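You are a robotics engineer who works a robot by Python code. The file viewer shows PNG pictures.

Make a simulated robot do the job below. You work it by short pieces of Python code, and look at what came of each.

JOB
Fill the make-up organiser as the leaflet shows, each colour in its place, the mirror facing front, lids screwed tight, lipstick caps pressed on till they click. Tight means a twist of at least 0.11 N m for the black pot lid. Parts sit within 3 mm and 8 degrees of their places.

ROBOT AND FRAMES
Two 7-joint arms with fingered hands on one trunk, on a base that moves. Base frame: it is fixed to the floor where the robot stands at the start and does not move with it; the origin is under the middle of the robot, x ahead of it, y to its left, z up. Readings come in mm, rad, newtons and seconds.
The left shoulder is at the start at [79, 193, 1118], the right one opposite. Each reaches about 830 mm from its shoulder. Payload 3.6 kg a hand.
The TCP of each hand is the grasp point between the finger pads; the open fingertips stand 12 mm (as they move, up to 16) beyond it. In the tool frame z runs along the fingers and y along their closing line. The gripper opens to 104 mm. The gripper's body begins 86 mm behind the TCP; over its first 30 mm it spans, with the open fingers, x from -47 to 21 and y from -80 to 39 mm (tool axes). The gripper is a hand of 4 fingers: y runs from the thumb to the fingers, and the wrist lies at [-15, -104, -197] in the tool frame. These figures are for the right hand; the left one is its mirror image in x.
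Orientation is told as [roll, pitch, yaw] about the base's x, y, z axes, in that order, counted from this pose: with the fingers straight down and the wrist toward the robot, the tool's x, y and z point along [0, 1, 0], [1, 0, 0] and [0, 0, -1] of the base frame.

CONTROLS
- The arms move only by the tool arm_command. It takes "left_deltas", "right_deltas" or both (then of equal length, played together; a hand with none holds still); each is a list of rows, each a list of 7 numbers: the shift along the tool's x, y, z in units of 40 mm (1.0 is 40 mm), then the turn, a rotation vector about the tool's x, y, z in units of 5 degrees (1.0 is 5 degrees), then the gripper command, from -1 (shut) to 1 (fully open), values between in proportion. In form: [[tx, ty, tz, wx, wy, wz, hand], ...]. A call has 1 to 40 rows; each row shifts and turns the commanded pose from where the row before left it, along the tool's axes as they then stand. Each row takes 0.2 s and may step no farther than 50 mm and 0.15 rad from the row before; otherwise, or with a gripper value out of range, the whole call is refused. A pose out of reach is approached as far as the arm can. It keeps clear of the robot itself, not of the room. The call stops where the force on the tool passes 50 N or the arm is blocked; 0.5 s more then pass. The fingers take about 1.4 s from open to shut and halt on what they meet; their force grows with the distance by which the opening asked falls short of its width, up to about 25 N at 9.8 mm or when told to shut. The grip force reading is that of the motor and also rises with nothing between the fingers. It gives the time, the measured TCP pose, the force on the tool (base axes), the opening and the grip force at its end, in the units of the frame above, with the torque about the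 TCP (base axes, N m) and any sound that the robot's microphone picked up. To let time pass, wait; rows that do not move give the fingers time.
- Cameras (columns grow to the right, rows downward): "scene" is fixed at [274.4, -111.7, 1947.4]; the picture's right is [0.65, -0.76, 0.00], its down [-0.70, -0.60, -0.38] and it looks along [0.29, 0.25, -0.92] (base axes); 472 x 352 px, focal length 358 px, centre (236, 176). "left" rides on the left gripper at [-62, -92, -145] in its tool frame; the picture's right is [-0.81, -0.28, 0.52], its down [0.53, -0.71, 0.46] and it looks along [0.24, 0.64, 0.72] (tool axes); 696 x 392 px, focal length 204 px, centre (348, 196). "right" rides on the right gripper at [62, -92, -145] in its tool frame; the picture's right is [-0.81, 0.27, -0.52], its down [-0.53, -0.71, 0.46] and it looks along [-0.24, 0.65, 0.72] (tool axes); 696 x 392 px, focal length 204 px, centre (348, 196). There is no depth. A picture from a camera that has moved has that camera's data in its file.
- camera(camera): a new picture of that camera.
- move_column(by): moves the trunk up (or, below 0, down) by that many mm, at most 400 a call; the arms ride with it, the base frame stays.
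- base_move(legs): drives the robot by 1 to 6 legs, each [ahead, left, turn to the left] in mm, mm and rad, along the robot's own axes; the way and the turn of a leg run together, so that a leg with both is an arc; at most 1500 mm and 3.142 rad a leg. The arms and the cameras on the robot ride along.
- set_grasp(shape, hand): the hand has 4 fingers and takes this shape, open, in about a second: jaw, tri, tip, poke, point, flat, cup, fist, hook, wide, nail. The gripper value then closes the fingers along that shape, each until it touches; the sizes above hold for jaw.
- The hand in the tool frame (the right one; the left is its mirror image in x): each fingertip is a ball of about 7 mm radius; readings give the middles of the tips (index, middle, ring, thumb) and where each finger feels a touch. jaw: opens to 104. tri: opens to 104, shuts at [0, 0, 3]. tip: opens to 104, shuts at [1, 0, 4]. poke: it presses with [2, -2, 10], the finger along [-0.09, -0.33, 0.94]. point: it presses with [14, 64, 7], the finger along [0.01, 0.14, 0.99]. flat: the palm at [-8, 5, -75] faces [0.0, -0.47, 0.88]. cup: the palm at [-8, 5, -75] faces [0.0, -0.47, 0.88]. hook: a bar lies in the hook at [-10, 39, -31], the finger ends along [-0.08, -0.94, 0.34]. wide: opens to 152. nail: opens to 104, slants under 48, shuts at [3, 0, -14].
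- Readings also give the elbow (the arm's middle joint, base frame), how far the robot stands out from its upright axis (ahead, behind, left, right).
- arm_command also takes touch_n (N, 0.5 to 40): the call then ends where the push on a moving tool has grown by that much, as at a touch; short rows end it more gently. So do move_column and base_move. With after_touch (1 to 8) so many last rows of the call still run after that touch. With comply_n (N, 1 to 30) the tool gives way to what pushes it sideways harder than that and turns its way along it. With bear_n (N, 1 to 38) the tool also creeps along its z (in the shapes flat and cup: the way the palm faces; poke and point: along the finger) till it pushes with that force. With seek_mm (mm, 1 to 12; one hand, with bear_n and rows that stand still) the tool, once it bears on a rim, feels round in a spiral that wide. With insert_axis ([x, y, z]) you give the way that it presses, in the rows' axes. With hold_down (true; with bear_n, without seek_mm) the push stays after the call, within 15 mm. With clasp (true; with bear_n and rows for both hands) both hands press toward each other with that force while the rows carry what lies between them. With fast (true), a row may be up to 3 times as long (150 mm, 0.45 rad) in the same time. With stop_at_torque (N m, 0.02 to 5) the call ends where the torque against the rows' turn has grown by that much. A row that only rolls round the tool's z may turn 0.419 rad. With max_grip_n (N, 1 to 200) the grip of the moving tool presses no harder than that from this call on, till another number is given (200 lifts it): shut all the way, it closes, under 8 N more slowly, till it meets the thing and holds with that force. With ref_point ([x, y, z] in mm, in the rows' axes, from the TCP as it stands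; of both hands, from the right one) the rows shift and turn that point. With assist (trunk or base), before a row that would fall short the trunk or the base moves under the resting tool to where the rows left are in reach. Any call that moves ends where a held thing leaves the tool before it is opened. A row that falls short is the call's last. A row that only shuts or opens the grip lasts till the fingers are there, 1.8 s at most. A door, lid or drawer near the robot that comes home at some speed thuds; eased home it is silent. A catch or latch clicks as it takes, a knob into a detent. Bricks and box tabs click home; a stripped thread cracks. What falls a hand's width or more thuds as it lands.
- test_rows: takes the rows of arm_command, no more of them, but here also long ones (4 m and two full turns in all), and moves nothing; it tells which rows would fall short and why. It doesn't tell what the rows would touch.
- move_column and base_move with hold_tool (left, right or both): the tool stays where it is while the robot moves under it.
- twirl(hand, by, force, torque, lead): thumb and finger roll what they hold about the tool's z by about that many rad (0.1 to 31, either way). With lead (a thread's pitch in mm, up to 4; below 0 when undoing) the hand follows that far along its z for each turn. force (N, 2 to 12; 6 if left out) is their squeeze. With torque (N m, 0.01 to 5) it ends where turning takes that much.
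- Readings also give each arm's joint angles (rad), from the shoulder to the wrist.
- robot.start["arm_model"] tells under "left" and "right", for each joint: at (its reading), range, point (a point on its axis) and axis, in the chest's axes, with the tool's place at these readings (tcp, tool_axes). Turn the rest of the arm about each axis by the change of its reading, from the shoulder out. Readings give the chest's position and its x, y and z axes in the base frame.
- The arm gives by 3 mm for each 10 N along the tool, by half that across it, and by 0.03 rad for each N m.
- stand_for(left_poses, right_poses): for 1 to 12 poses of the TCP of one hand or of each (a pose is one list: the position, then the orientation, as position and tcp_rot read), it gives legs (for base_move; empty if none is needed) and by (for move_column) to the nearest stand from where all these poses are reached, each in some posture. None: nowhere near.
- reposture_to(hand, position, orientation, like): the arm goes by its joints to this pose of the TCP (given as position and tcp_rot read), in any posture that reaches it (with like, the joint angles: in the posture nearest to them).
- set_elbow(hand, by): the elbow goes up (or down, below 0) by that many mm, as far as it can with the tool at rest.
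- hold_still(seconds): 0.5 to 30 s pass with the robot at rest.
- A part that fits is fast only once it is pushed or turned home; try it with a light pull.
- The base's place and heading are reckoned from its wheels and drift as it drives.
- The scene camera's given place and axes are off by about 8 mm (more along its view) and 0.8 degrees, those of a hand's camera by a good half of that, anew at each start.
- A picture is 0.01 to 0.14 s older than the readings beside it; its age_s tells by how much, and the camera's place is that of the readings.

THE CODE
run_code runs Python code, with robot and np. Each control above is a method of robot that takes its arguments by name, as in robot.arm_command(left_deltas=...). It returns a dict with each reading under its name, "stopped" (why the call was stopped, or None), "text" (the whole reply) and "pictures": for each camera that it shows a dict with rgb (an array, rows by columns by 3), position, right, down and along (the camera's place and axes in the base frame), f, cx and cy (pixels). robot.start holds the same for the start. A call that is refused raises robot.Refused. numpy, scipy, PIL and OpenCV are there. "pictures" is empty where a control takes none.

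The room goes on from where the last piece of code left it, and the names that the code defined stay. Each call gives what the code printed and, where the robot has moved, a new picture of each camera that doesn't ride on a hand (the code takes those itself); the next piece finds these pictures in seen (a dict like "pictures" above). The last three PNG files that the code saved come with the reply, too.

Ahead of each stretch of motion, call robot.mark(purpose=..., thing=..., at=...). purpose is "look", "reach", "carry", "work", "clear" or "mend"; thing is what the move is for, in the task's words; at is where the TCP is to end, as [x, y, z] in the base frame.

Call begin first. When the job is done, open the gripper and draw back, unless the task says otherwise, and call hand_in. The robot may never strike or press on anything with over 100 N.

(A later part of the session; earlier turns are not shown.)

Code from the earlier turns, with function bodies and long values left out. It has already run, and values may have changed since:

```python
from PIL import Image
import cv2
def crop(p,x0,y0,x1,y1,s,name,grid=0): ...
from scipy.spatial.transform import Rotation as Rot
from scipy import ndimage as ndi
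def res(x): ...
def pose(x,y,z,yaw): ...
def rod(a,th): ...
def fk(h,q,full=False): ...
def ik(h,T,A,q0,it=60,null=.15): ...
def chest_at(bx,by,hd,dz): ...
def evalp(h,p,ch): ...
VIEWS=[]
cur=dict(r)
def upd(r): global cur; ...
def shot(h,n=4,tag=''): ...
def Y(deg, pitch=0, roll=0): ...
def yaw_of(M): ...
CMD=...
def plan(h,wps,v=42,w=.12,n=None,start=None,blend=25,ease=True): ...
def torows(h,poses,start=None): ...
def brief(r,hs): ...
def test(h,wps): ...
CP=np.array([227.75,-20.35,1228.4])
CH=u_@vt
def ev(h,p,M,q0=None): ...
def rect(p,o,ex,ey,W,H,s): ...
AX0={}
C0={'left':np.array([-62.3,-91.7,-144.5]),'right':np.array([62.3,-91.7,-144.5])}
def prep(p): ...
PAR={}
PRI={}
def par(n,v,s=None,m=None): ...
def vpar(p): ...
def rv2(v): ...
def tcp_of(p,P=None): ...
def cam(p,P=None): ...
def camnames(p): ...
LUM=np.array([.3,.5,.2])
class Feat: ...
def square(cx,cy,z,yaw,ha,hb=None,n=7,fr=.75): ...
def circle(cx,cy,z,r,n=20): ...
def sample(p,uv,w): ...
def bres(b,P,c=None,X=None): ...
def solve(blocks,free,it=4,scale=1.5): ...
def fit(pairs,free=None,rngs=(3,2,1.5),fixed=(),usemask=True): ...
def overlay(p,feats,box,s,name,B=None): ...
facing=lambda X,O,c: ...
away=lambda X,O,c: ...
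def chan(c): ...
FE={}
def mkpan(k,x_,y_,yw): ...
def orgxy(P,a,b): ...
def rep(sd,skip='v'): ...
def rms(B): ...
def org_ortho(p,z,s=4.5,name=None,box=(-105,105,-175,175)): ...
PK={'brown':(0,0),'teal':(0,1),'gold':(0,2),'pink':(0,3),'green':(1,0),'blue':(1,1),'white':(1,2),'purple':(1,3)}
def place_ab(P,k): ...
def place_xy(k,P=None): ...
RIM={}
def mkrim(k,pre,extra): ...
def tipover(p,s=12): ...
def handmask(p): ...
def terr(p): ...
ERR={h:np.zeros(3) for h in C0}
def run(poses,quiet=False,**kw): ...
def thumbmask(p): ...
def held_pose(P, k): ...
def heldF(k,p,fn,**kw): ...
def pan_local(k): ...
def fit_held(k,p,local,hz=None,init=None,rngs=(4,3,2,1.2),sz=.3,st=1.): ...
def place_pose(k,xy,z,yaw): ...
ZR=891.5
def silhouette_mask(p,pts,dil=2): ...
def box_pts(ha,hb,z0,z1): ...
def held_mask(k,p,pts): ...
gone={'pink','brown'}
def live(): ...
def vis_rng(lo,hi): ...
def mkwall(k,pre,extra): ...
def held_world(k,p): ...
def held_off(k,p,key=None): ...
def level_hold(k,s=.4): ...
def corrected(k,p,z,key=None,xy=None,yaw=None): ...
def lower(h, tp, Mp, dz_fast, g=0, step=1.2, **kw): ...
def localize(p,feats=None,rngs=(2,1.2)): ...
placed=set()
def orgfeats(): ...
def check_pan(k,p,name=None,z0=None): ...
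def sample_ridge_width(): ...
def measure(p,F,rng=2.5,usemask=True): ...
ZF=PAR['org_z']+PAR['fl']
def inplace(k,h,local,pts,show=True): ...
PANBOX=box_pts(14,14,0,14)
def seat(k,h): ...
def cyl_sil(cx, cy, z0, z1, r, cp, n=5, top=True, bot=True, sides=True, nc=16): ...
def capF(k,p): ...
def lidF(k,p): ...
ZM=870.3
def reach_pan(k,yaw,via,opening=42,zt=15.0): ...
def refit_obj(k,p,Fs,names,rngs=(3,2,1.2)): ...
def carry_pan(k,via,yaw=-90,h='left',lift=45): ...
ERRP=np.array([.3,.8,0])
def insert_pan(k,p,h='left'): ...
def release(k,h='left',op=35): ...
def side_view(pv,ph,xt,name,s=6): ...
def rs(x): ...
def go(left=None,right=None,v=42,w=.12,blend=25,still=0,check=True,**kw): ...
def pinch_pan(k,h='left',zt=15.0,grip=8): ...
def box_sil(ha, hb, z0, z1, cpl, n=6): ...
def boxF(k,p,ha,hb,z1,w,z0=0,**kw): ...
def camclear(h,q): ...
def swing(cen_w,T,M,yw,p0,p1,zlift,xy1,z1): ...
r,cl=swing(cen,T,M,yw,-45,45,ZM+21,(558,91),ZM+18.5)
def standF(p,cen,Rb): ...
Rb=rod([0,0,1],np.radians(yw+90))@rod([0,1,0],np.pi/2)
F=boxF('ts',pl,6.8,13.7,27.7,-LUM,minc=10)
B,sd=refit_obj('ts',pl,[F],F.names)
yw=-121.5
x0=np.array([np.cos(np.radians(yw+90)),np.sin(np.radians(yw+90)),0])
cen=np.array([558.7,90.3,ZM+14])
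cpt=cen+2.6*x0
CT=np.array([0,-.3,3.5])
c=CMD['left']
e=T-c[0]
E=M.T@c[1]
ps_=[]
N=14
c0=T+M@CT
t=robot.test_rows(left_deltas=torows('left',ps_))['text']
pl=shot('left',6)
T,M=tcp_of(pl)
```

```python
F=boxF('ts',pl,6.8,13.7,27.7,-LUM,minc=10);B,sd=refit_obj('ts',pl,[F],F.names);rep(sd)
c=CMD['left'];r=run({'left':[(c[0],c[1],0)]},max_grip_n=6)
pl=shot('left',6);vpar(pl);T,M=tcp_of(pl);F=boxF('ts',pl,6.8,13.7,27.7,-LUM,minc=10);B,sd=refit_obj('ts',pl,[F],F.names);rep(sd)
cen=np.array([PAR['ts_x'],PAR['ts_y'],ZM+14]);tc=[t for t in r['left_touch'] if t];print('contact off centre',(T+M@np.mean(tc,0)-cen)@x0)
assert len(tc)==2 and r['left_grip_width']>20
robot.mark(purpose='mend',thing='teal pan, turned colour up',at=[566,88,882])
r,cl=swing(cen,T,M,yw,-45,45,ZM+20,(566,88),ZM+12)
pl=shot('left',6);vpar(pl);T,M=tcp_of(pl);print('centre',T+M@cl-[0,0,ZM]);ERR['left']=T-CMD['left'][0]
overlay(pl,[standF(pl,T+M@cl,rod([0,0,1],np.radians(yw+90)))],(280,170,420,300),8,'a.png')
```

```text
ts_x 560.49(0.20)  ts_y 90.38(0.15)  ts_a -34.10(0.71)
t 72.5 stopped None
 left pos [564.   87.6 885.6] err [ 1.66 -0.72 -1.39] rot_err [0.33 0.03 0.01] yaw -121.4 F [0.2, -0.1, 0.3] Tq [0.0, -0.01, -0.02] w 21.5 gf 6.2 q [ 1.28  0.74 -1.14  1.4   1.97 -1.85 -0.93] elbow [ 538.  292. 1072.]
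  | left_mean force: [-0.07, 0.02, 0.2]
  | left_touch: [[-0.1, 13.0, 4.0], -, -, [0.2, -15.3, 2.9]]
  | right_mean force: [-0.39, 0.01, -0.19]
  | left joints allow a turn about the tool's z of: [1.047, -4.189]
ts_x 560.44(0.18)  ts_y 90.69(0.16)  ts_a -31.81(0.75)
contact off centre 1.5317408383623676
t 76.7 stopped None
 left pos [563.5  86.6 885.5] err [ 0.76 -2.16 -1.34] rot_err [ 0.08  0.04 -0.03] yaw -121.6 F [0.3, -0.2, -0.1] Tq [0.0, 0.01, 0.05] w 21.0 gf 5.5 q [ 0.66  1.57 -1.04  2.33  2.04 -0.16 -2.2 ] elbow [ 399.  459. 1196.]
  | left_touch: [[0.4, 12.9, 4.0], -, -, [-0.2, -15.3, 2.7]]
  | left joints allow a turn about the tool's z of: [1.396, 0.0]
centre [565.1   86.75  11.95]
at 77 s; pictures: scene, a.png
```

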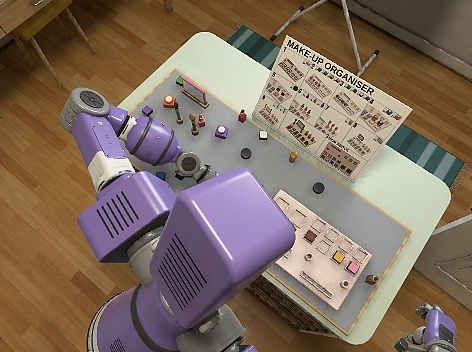

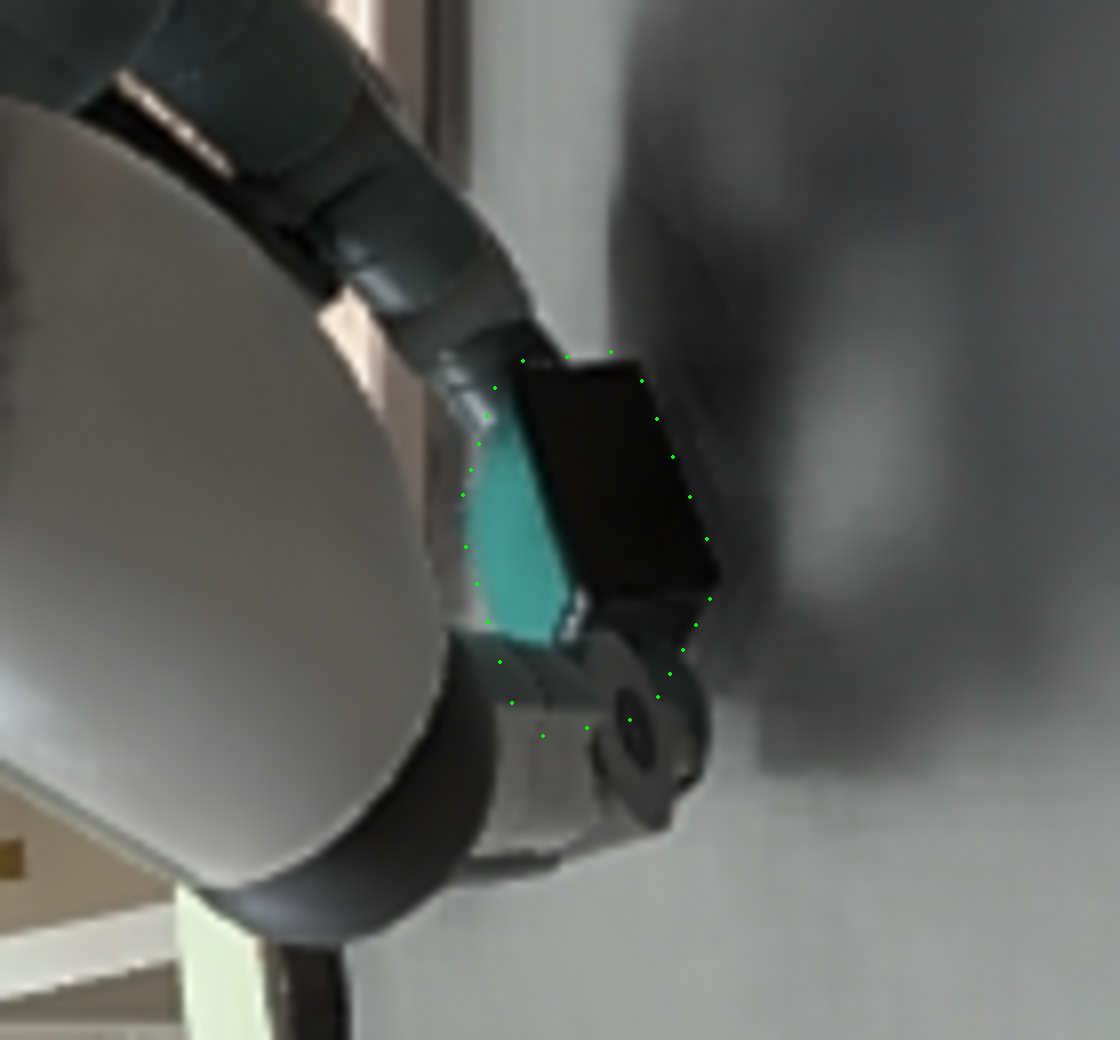

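```python
c=CMD['left']
r=run({'left':[(c[0]-[0,0,k],c[1],0) for k in(1.5,2.6,3.4,4.0)]},touch_n=1.8)
c=CMD['left'];r=run({'left':[(c[0],c[1],42)]},quiet=True)
cen=T+M@cl;par('teal_x',cen[0]);par('teal_y',cen[1]);par('teal_a',yw+90)
c=CMD['left'];e=ERR['left'];E=M.T@c[1];ps_=[];N=8;c0=c[0]+e+M@CT;cpt=np.array([cen[0],cen[1],ZM+11.2])
for i in range(1,N+1):
    u=i/N;s=.6*u+.4*(1-np.cos(np.pi*u))/2;Mx=Y(yw,45-45*s);cc=c0+(cpt-c0)*s+[0,0,3.5*np.sin(np.pi*u)**.6 if i<N else 0]
    ps_.append((cc-Mx@CT-e,Mx@E,42))
t=robot.test_rows(left_deltas=torows('left',ps_))['text'];assert 'every row' in t,t
r=run({'left':ps_})
gone.discard('teal');pinch_pan('teal',zt=14.2,grip=6)
```

```text
t 77.8 stopped None
 left pos [562.7  86.8 881.4] err [-0.04 -1.96 -1.44] rot_err [ 0.08  0.04 -0.03] yaw -121.6 F [1.1, 1.0, -0.9] Tq [-0.02, 0.01, 0.01] w 21.0 gf 5.6 q [ 0.65  1.56 -1.04  2.32  2.05 -0.16 -2.22] elbow [ 398.  457. 1194.]
  | left_touch: [[0.4, 13.4, 4.1], -, -, [0.3, -15.9, 3.1]]
  | left joints allow a turn about the tool's z of: [1.571, 0.0]
t 81.4 stopped None
 left pos [565.7  87.5 885.8] err [ 0.84 -0.69  0.14] rot_err [0.3  0.01 0.06] yaw -121.4 F [0.5, -0.7, 0.4] Tq [0.02, 0.04, 0.03] w 41.0 gf 0.1 q [ 1.08  1.17 -0.98  2.05  1.77 -1.21 -1.2 ] elbow [ 468.  407. 1117.]
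  | left joints allow a turn about the tool's z of: [2.793, -1.396]
correction [-0.68 -1.83 -1.84] -0.1 32
t 83.0 stopped None
 left pos [565.2  85.7 883. ] err [ 1.02 -0.66 -0.82] rot_err [0.3  0.01 0.17] yaw -121.4 F [0.1, -0.5, 0.1] Tq [-0.02, 0.02, 0.03] w 24.7 gf 5.8 q [ 1.08  1.17 -0.98  2.05  1.76 -1.21 -1.2 ] elbow [ 468.  400. 1118.]
  | left_touch: [[0.1, 13.5, 3.5], -, -, [-0.7, -14.9, 2.8]]
  | left joints allow a turn about the tool's z of: [2.793, -1.396]
teal in hand: x 0.09(0.14) y -0.82(0.22) z 13.48(0.29) a 0.46(0.64) rx 0.02(0.28) ry -0.19(0.28) n 31 res 0.13
at 83 s; pictures: scene, a.png
```

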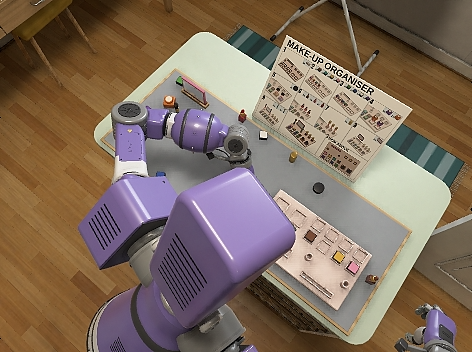

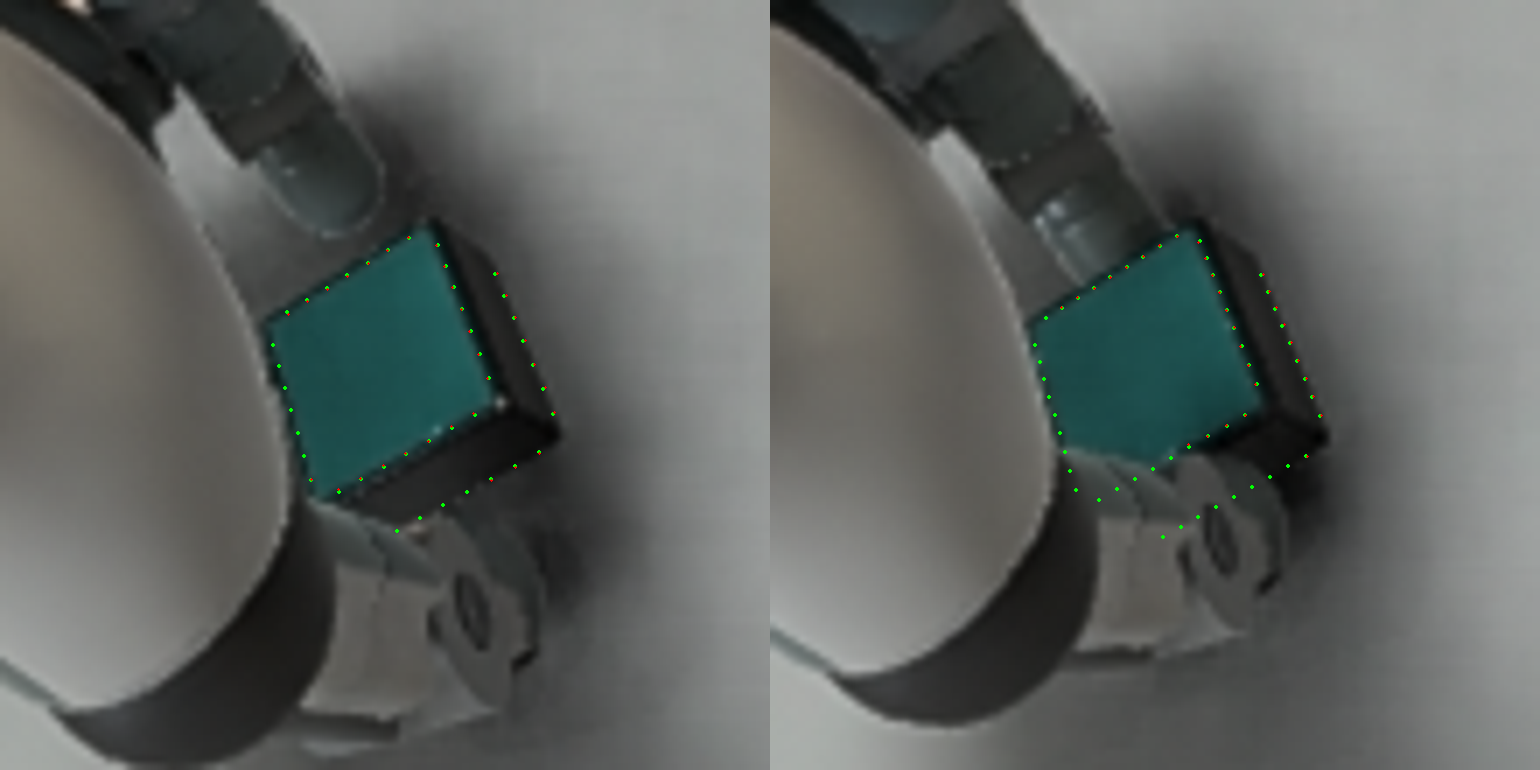

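```python
def carry_pan(k,via,yaw=-90,h='left',lift=25,v=36,over=16):
    tp,Mp=place_pose(k,place_xy(k),ZR+7,PAR['org_a']+yaw)
    robot.mark(purpose='carry',thing=k+' pan',at=list(tp-[0,0,9]))
    c=CMD[h][0];tp=tp-ERRP
    r=go(**{h:[(c+[0,0,lift],None,0)]+via+[(tp+[0,10,over],Mp,0),(tp,Mp,0)]},blend=14,v=v)
    if r['stopped']: return None
    p=shot(h,6);vpar(p);p['xmask']=held_mask(k,p,PANBOX)
    for kk in placed:
        if kk in PK: p['xmask']|=silhouette_mask(p,np.r_[place_xy(kk),ZF]+box_pts(14,14,5,14)@rod([0,0,1],np.radians(PAR['org_a'])).T,1)
    B=localize(p,rngs=(3,2,1.2));rms(B);Fs,B2=fit_held(k,p,pan_local(k),rngs=(3,2,1.2));held_off(k,p)
    overlay(p,orgfeats()+Fs,(290,150,450,310),7,'a.png',B+B2);return p
ERRP=np.array([1,0,0])
pl=carry_pan('teal',[((590,25,928),Y(-110),0)])
```

```text
t 85.7 stopped None
 left pos [ 606.6 -205.7  910.1] err [ 0.33 -0.76 -1.88] rot_err [0.25 0.02 0.2 ] yaw -88.2 F [0.1, -0.4, -0.5] Tq [0.0, 0.0, -0.02] w 24.6 gf 6.2 q [ 1.35  0.36 -1.15  1.75  1.06 -1.18 -0.09] elbow [ 562.  174. 1052.]
  | left_touch: [[-0.4, 12.9, 4.0], -, -, [-0.9, -15.4, 3.5]]
  | left joints allow a turn about the tool's z of: [2.793, -1.571]
{48: (180, 0.37)}
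teal in hand: x 0.27(0.19) y -0.89(0.23) z 13.51(0.29) a 1.02(0.71) rx 0.02(0.36) ry -0.00(0.39) n 23 res 0.06
off from place [-0.   -0.53]  z 896.6  yaw off 0.57 tilt [-0.29 -0.27]
at 86 s; pictures: scene, a.png
```

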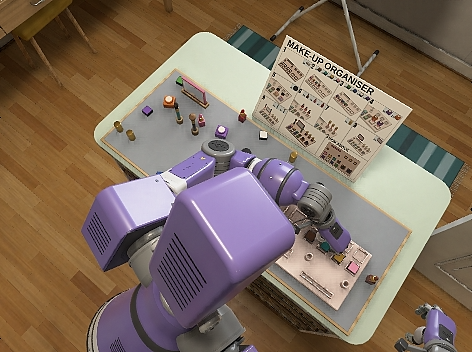

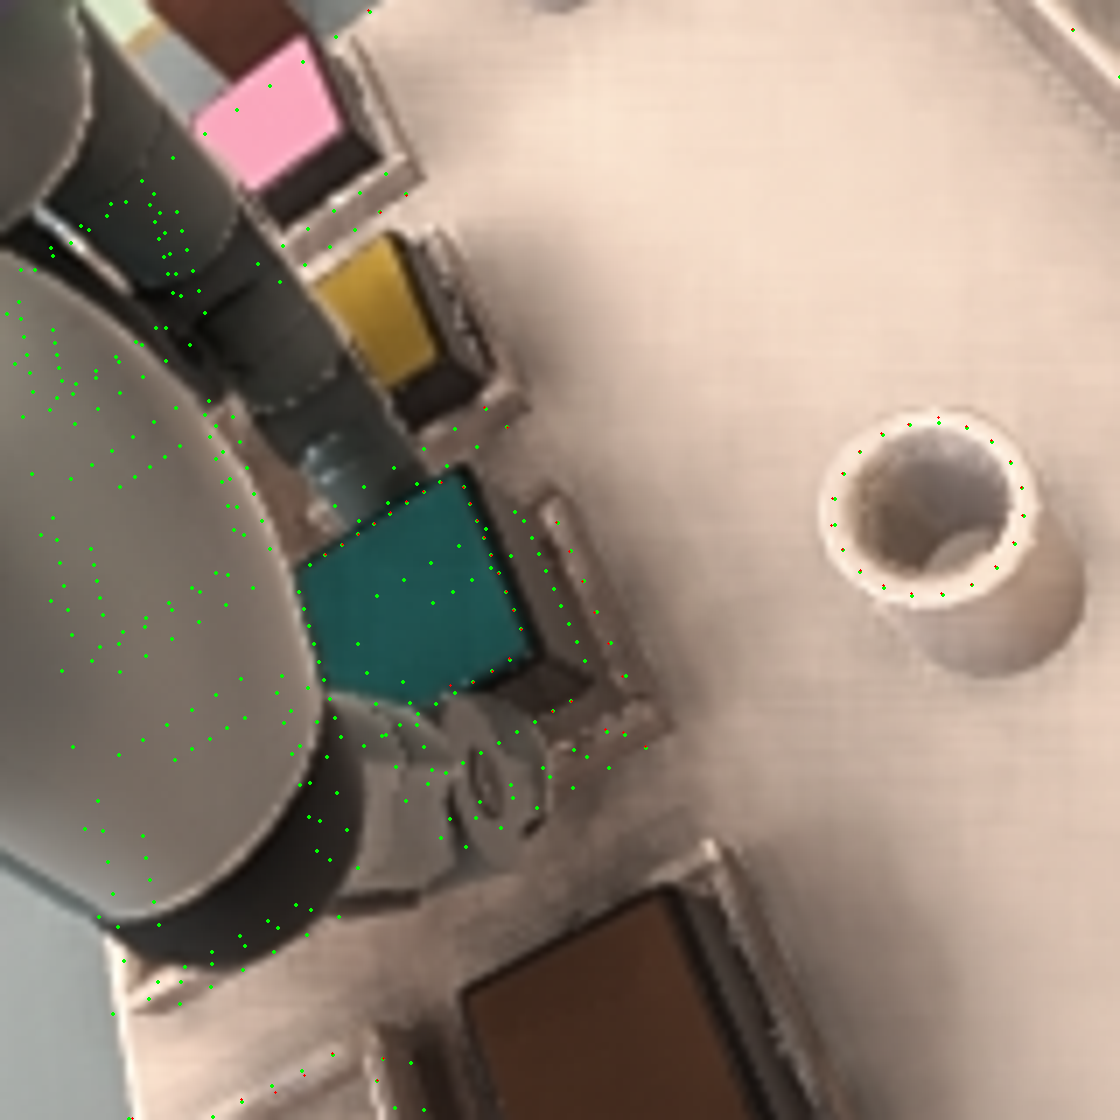

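```python
pr=shot('right',6);p21=VIEWS[21]
def shift(a,b,box):
    x0,y0,x1,y1=box;A_=a['rgb'][y0:y1,x0:x1].mean(2).astype(np.float32);B_=b['rgb'][y0:y1,x0:x1].mean(2).astype(np.float32)
    w=np.eye(2,3,dtype=np.float32);cv2.findTransformECC(A_,B_,w,cv2.MOTION_TRANSLATION);return w[:,2]
print('tube',shift(p21,pr,(148,175,188,215)),'slot',shift(p21,pr,(85,210,130,245)),'corner',shift(p21,pr,(110,245,170,280)),'tray',shift(p21,pr,(150,300,210,345)),'lip',shift(p21,pr,(236,160,264,202)))
print([round(PAR[f"v{pl['id']}_{a}{k}"],2) for a in'tr' for k in range(3)],pl['T']-pl['Tf'],pl['Tc']-pl['Tf'],1000*Rot.from_matrix(pl['Mm']@pl['Mf'].T).as_rotvec())
B=localize(pl)
for b in B: print(b['F'].name,len(b['idx']),np.round(bres(b,PAR),1))
overlay(pl,orgfeats(),(300,80,696,392),4,'a.png',B)
```

```text
tube [-0.21  0.08] slot [-0.28  0.15] corner [-0.14  0.06] tray [-0.04 -0.02] lip [-0.23 -0.09]
[np.float64(0.56), np.float64(0.25), np.float64(-0.53), np.float64(0.49), np.float64(-1.27), np.float64(-2.82)] [ 0.26 -0.   -0.41] [ 0.07 -0.34  0.7 ] [-1.57  1.72 -1.34]
org 34 [ 0.5  0.7  0.7  1.1  1.   1.   0.8  0.7  0.8  0.7  0.6  0.4  0.4  0.4  0.3  0.2  0.1  0.2  0.1 -0.1 -0.4 -0.5 -0.6 -0.6 -0.6 -0.5 -0.5 -0.5 -0.5 -0.3 -0.4
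 -0.2 -0.3 -0.3]
rim_teal 7 [0.2 0.1 0.2 0.5 0.3 0.5 0.5]
rim_green 22 [-0.9 -1.1 -0.9 -1.1 -0.8 -0.8 -0.2  0.1 -0.  -0.2 -0.2 -0.2 -0.8 -0.8 -0.8 -0.2 -0.1 -0.1  0.7  1.  -0.3  1. ]
rim_opot 2 [0.1 0.4]
rim_lred 18 [-0.7 -0.6 -0.4  0.6 -0.3 -0.4 -0.1 -0.5 -0.5 -0.4 -0.3 -0.3 -0.2 -0.3 -0.4 -0.4 -0.3 -0.6]
rim_brT 20 [-0.1  0.2  0.3  0.3  0.3  0.3  0.2  0.2  0.2  0.  -0.  -0.2 -0.2 -0.8 -0.2 -0.3 -0.2 -0.2 -0.5 -0.5]
rim_brK 20 [-0.6 -0.7 -0.2 -0.  -0.  -0.  -0.   0.1  0.3  0.5  0.4  0.5  0.3  0.2  0.3  0.2 -0.1 -0.2 -0.5 -0.5]
rim_mirror 39 [ 0.2 -0.1 -0.1  0.   0.1  0.3  0.1  0.4  0.5  0.5  0.8  0.5  0.7  0.4  0.4  0.4  0.6  0.5  0.5  0.5  0.1  0.5  0.6  0.5  0.6  0.5  0.3  0.5  0.5  0.3 -0.5
 -0.3 -0.1  0.  -0.1  0.   0.  -0.2 -1. ]
ob_teal 1 [0.3]
ot_teal 1 [0.5]
ob_gold 1 [0.]
ot_gold 1 [0.4]
ob_pink 2 [-0.1 -0.1]
ot_green 5 [-0.2 -0.1 -0.1 -0.2 -0.3]
ib_green 5 [-0.5 -0.5 -0.4 -0.3 -0.5]
ot_opot 1 [-0.9]
at 86 s; pictures: a.png
```

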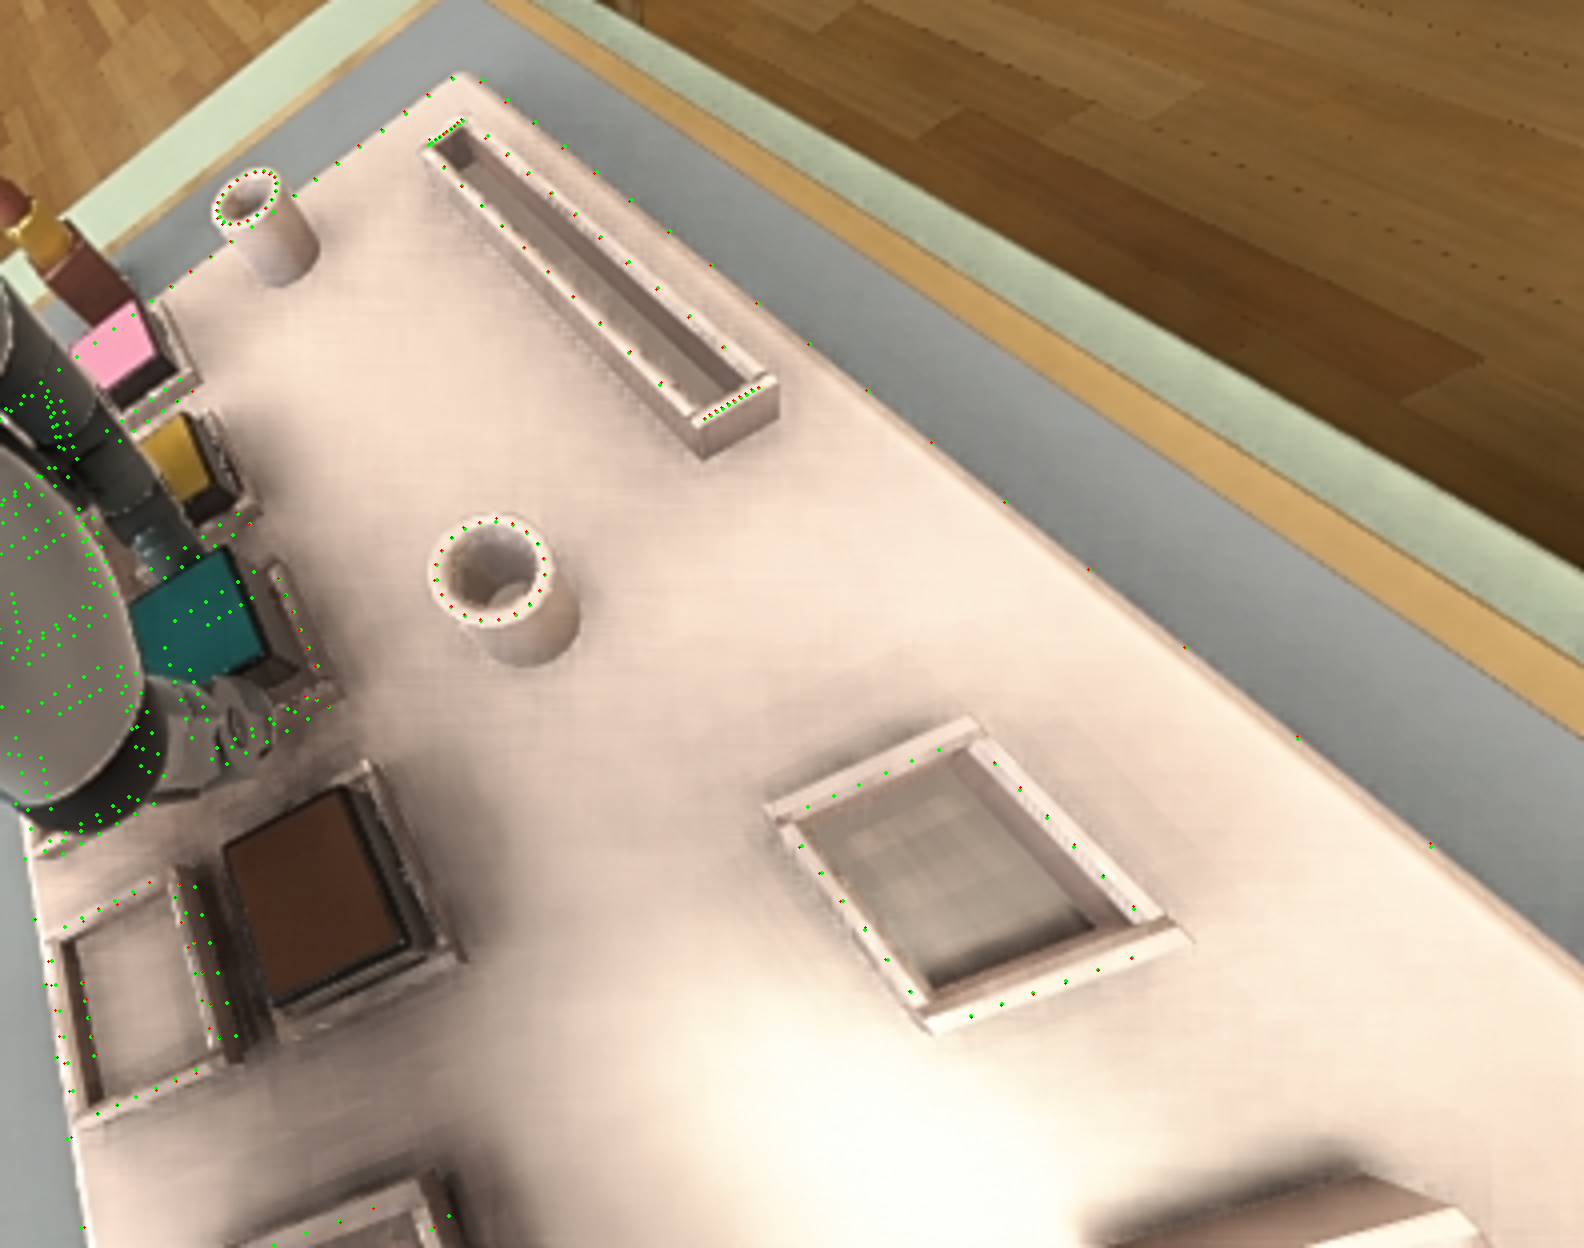

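```python
def localize(p,feats=None,rngs=(2,1.2)):
    vpar(p)
    for k in range(3): PRI[f"v{p['id']}_t{k}"]=(0,.9 if k<2 else .5);PRI[f"v{p['id']}_r{k}"]=(0,2 if k<2 else 4)
    B,sd=fit([(p,F) for F in(feats or orgfeats())],free=[n for n in camnames(p) if n[0]=='v'],rngs=rngs);return B
B=localize(pl);rms(B);print([round(PAR[f"v{pl['id']}_{a}{k}"],2) for a in'tr' for k in range(3)])
def inplace(k,h,local,pts,show=True):
    p=shot(h,4);vpar(p);p['xmask']=held_mask(k,p,pts)|placed_mask(p);B=localize(p);rms(B);Fs,B2=fit_held(k,p,local,rngs=(2,1.2));held_off(k,p)
    if show: overlay(p,Fs+[RIM[k]] if k in RIM else Fs,(295,185,405,295),8,'a.png')
    return p
SOLID={k:box_pts(14,14,5,14) for k in PK}
def placed_mask(p):
    m=np.zeros((392,696),bool);c=cam(p)
    for kk in placed:
        X=np.r_[place_xy(kk),ZF]+SOLID[kk]@rod([0,0,1],np.radians(PAR['org_a'])).T
        if ((X-c['position'])@c['along']>20).all(): m|=silhouette_mask(p,X,1)
    return m
p=insert_pan('teal',pl)
```

```text
{48: (170, 0.17)}
[np.float64(0.37), np.float64(0.24), np.float64(-0.33), np.float64(1.46), np.float64(-2.18), np.float64(-7.19)]
off from place [-0.18 -0.54]  z 896.8  yaw off 0.32 tilt [-0.34 -0.32]
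t 87.0 stopped None
 left pos [ 606.7 -204.7  903.8] err [ 0.17 -0.37 -1.66] rot_err [0.39 0.07 0.07] yaw -88.6 F [-0.4, 0.5, 0.9] Tq [-0.03, -0.02, 0.03] w 24.2 gf 5.5 q [ 1.34  0.36 -1.15  1.74  1.07 -1.16 -0.11] elbow [ 561.  179. 1053.]
  | left_touch: [[0.2, 12.3, 3.8], -, -, [1.0, -15.3, 2.8]]
  | left joints allow a turn about the tool's z of: [2.618, -1.571]
{50: (179, 0.25)}
teal in hand: x 0.50(0.19) y -0.74(0.23) z 13.48(0.29) a -1.69(0.71) rx -0.03(0.36) ry 0.04(0.39) n 22 res 0.07
off from place [0.39 0.02]  z 891.8  yaw off -2.48 tilt [ 0.12 -0.05]
at 87 s; pictures: scene, a.png
```

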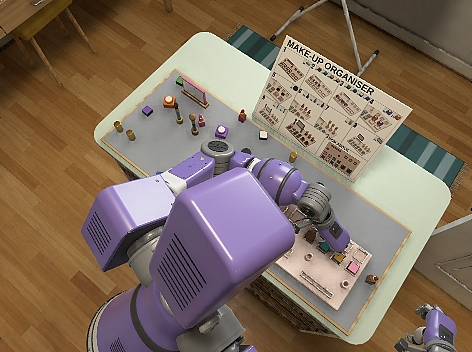

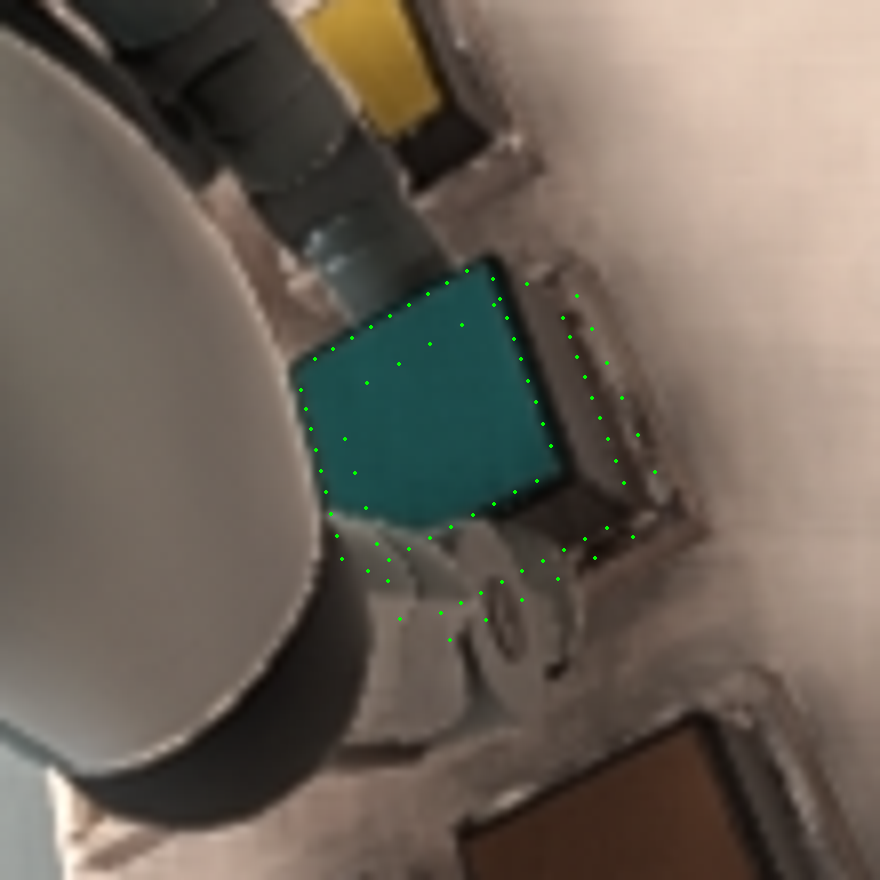

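```python
print([round(PAR[f"v{p['id']}_{a}{k}"],2) for a in'tr' for k in range(3)],p['T'],p['Tc'],p['Tf'],CMD['left'][0],cur['left_fingertips'],cur['chest position'],cur['chest axes'])
B=localize(p);overlay(p,orgfeats(),(300,80,696,392),4,'a.png',B)
pr=shot('right',8);vpar(pr);q=dict(pr);q['rgb']=255*(pr['rgb']/255)**.7
crop(q,50,60,190,160,11,'b.png')
print('tube',shift(p21,pr,(148,175,188,215)))
```

```text
[np.float64(0.49), np.float64(-0.36), np.float64(0.71), np.float64(1.12), np.float64(-0.78), np.float64(-0.72)] [ 606.7 -204.7  903.8] [ 606.99 -204.31  905.26] [ 606.2  -205.34  905.22] [ 606.53 -204.33  905.46] [[1.1, 18.4, 4.9], [8.0, -2.4, -58.5], [24.9, -5.1, -65.2], [0.9, -20.7, 2.8]] [229.3, -19.8, 1228.7] [[0.8873, -0.2385, -0.3948], [0.2596, 0.9657, 0.0], [0.3812, -0.1025, 0.9188]]
tube [-0.25 -0.13]
at 87 s; pictures: a.png, b.png
```

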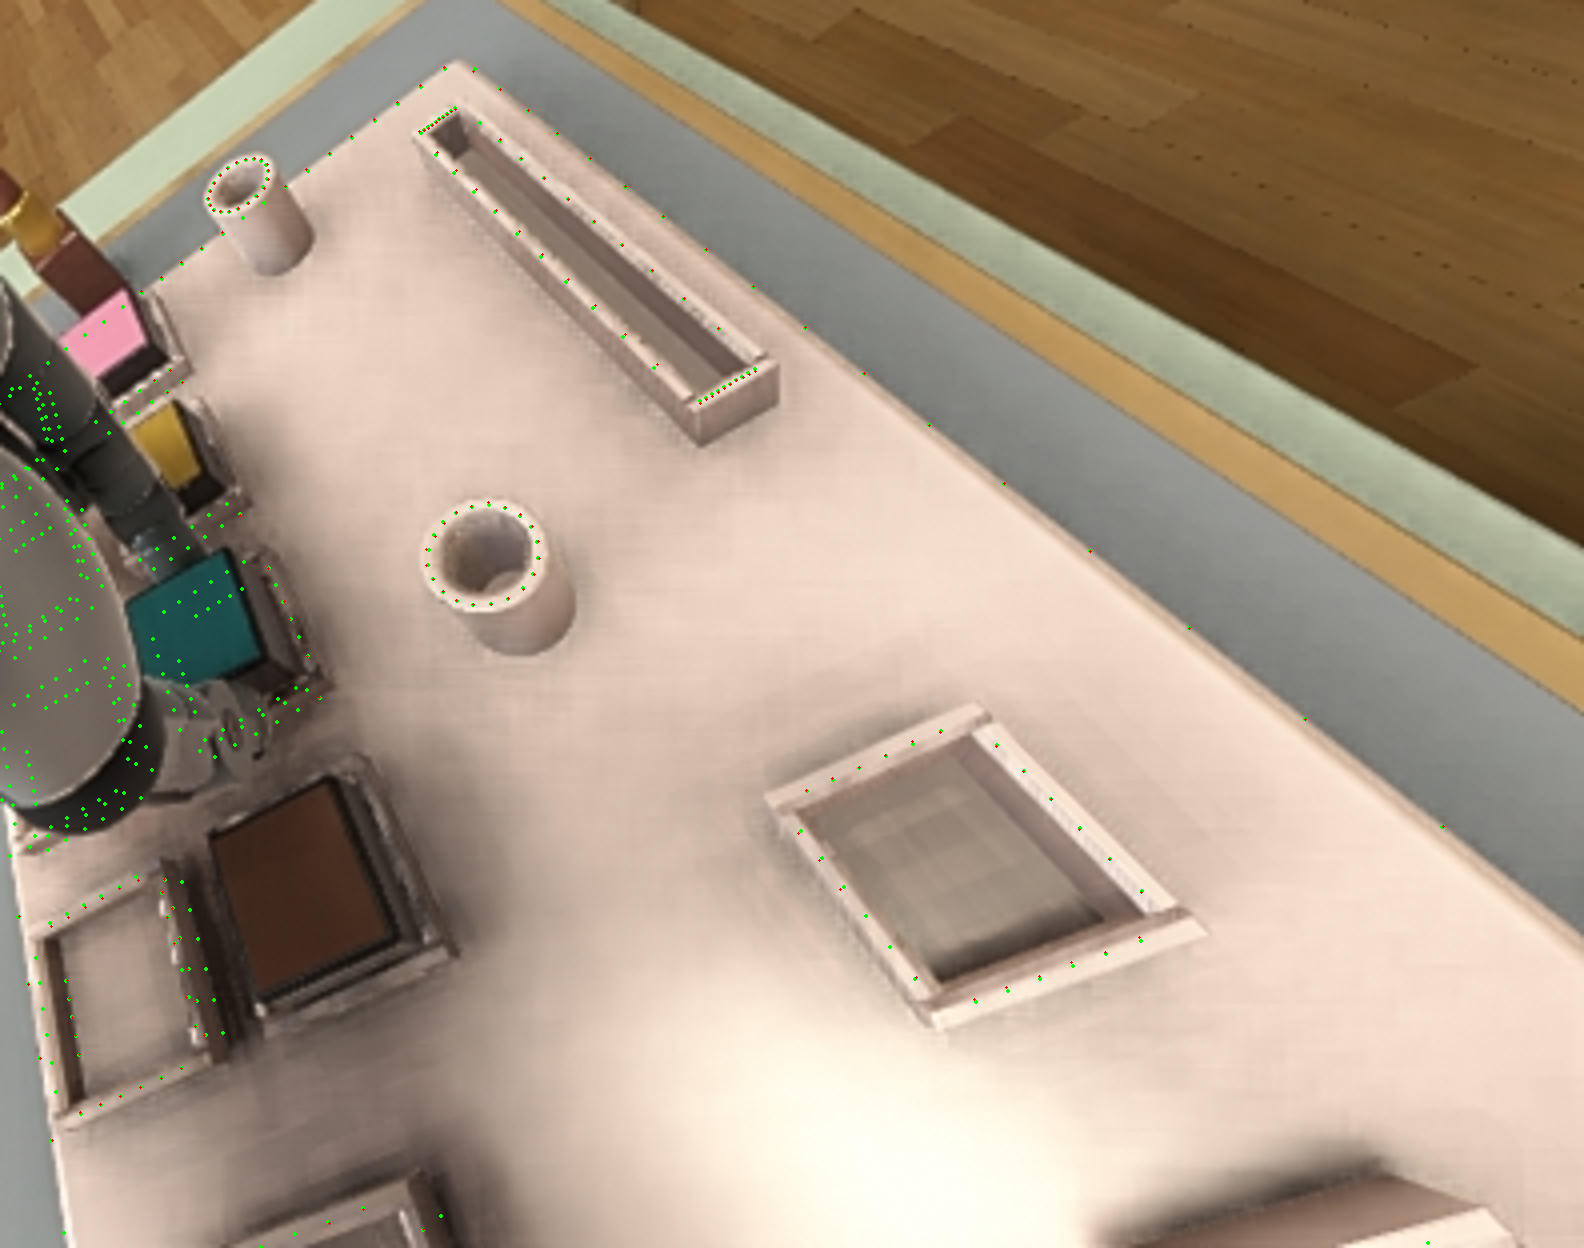

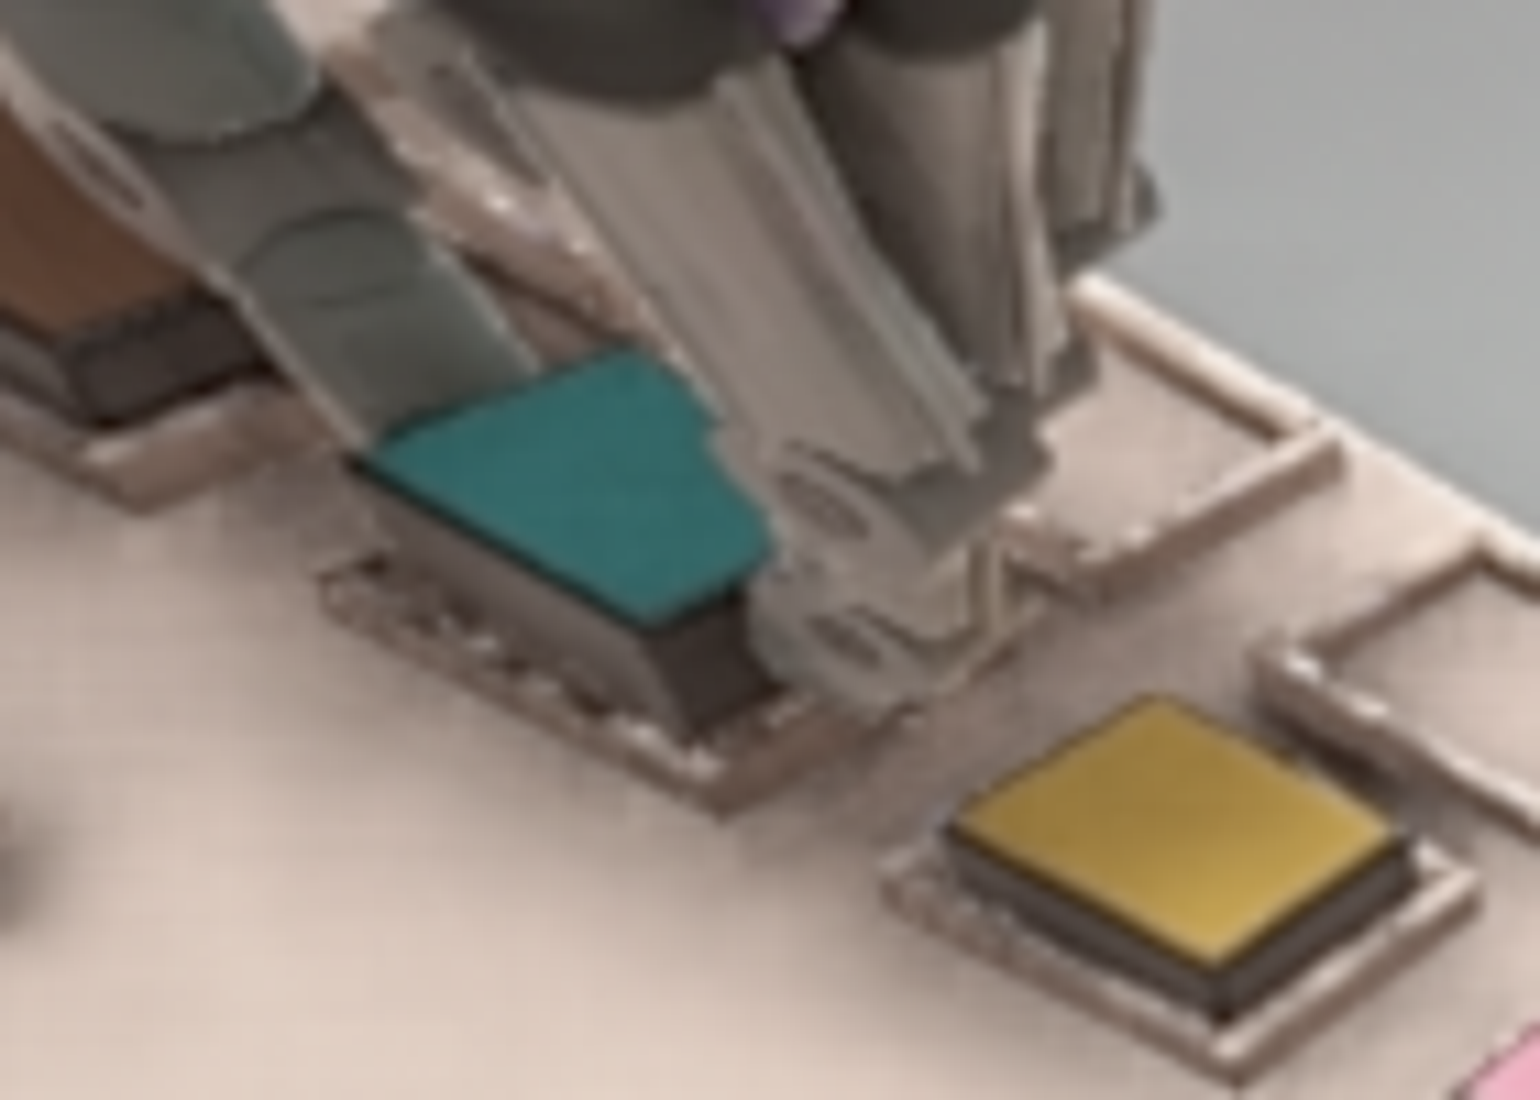

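```python
c=CMD['left'];Mq=rod([0,0,1],np.radians(2.0))@c[1];q=c[0]+[-.4,0,0]
r=run({'left':[(q-[0,0,k],Mq,0) for k in(.3,1.2,2.0)]},touch_n=2.5)
p=inplace('teal','left',pan_local('teal'),PANBOX,False)
release('teal')
```

```text
t 87.9 stopped None
 left pos [ 605.8 -205.1  902.7] err [-0.33 -0.77 -0.76] rot_err [ 0.34 -0.03  0.02] yaw -86.7 F [-1.1, -1.2, 1.7] Tq [0.03, 0.0, 0.03] w 24.4 gf 6.1 q [ 1.33  0.36 -1.15  1.75  1.03 -1.16 -0.07] elbow [ 559.  177. 1050.]
  | left_touch: [[0.2, 12.5, 3.8], -, -, [0.8, -15.2, 2.8]]
  | left joints allow a turn about the tool's z of: [2.793, -1.571]
{52: (168, 0.25)}
teal in hand: x -0.27(0.16) y -0.53(0.23) z 13.54(0.29) a -1.37(0.69) rx 0.02(0.37) ry 0.04(0.36) n 29 res 0.12
off from place [-1.08 -0.33]  z 889.4  yaw off -0.13 tilt [ 0.07 -0.09]
teal seat: off [ 0.05 -0.  ] dz 0.5 yaw 0.4 tilt 1.2 0.6
at 89 s; pictures: scene, a.png
```

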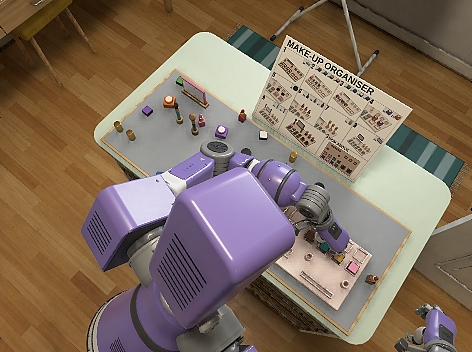

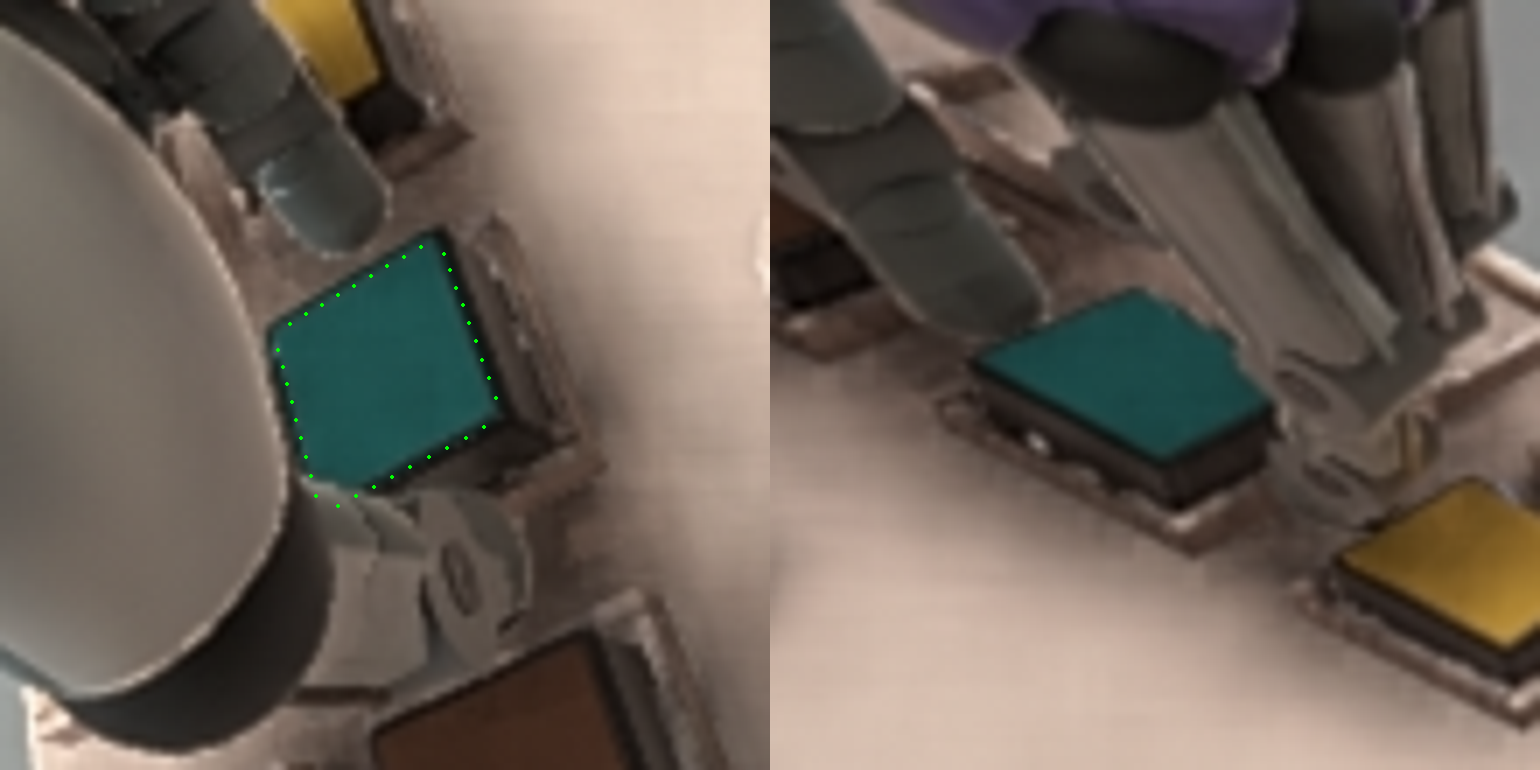

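```python
def prep(p):
    h=p['h'];A=np.stack([p['right'],p['down'],p['along']],1)
    p['Mm']=Rot.from_matrix([A@AX0[h].T,p['M']]).mean().as_matrix()
    T,Af=fk(h,p['q']);p['Tf']=CH@T+CP;p['Mf']=CH@Af
    p['Tc']=p['position']-p['Mm']@C0[h]
    p['Tm']=.37*(p['T']+p['Tc'])+.26*(p['Tf']+[.6,.1,-.1])
    p['spl']=[ndi.spline_filter(p['rgb'][...,k].astype(np.float32),3,output=np.float32) for k in range(3)]
GR=20
def reach_pan(k,yaw,via,opening=42,zt=14.3,e=(0,0,0),hover=45):
    M=Y(yaw);tg=np.array([PAR[k+'_x'],PAR[k+'_y'],ZM+zt])+M@np.array([0,1,0])
    robot.mark(purpose='reach',thing=k+' pan',at=list(tg));tg=tg-e
    return go(left=via+[(tg+[0,0,hover],M,opening),(tg+[0,0,.8],M,opening)],blend=18)
def pinch_pan(k,h='left',zt=14.3,grip=6):
    p=shot(h,4);vpar(p);B,sd=refit_obj(k,p,FE[k],[k+'_x',k+'_y',k+'_a']);T,M=tcp_of(p)
    d=np.array([PAR[k+'_x'],PAR[k+'_y'],ZM+zt])+M@np.array([0,1. if h=='left' else -.5,0])-T;da=(PAR[k+'_a']-yaw_of(M)+45)%90-45;print('correction',d,'%.1f'%da,sum(len(b['idx']) for b in B))
    a=np.array(overlay(p,FE[k],(295,185,405,295),7,None,B))
    assert np.linalg.norm(d)<6 and abs(da)<12
    c=CMD[h];q=c[0]+d;Mq=rod([0,0,1],np.radians(np.clip(da,-8,8)))@c[1];fix=np.linalg.norm(d)>1 or abs(da)>2 or abs(d[2])>.5
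    r=run({h:[(q,Mq,35),(q,Mq,GR)] if fix else [(c[0],c[1],GR)]},max_grip_n=grip)
    p=shot(h,4);vpar(p);gone.add(k);print(cur[h+'_fingertips'])
    Fs,B=fit_held(k,p,pan_local(k),tcp_of(p)[0][2]-ZM,st=.3);level_hold(k)
    Image.fromarray(np.hstack([a,np.array(overlay(p,Fs,(295,185,405,295),7,None,B))])).save('a.png')
c=CMD['left'][0]
r=reach_pan('white',PAR['white_a']-90,[(c+[0,0,40],None,38),((690,20,945),Y(-72),42)],e=np.array([.5,-.5,-.7]))
pinch_pan('white')
```

```text
t 92.7 stopped None
 left pos [788.1 170.  884. ] err [-1.17 -1.53 -2.1 ] rot_err [-0.19  0.08  0.05] yaw -55.4 F [0.1, -0.2, -0.5] Tq [-0.01, 0.0, 0.0] w 40.7 gf 0.1 q [ 1.1   1.09 -0.8   1.5   1.53 -0.94 -0.55] elbow [ 481.  387. 1109.]
  | left joints allow a turn about the tool's z of: [1.396, -3.665]
correction [0.56 0.6  0.57] -0.1 27
t 94.4 stopped None
 left pos [789.9 170.4 884.1] err [ 0.07 -1.74 -2.57] rot_err [-0.13 -0.02  0.17] yaw -55.4 F [-0.5, 0.4, -0.7] Tq [-0.02, 0.03, 0.01] w 25.7 gf 5.7 q [ 1.1   1.09 -0.79  1.5   1.53 -0.94 -0.55] elbow [ 481.  388. 1106.]
  | left_touch: [[0.3, 12.8, 4.3], -, -, [0.5, -14.7, 2.9]]
  | left joints allow a turn about the tool's z of: [1.396, -3.665]
[[0.7, 17.4, 3.9], [9.3, -3.7, -51.7], [25.9, -7.1, -60.0], [0.1, -20.1, 2.4]]
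white in hand: x -0.11(0.14) y -0.17(0.22) z 14.63(0.29) a 0.57(0.62) rx 0.09(0.28) ry -0.17(0.28) n 32 res 0.13
at 94 s; pictures: scene, a.png
```

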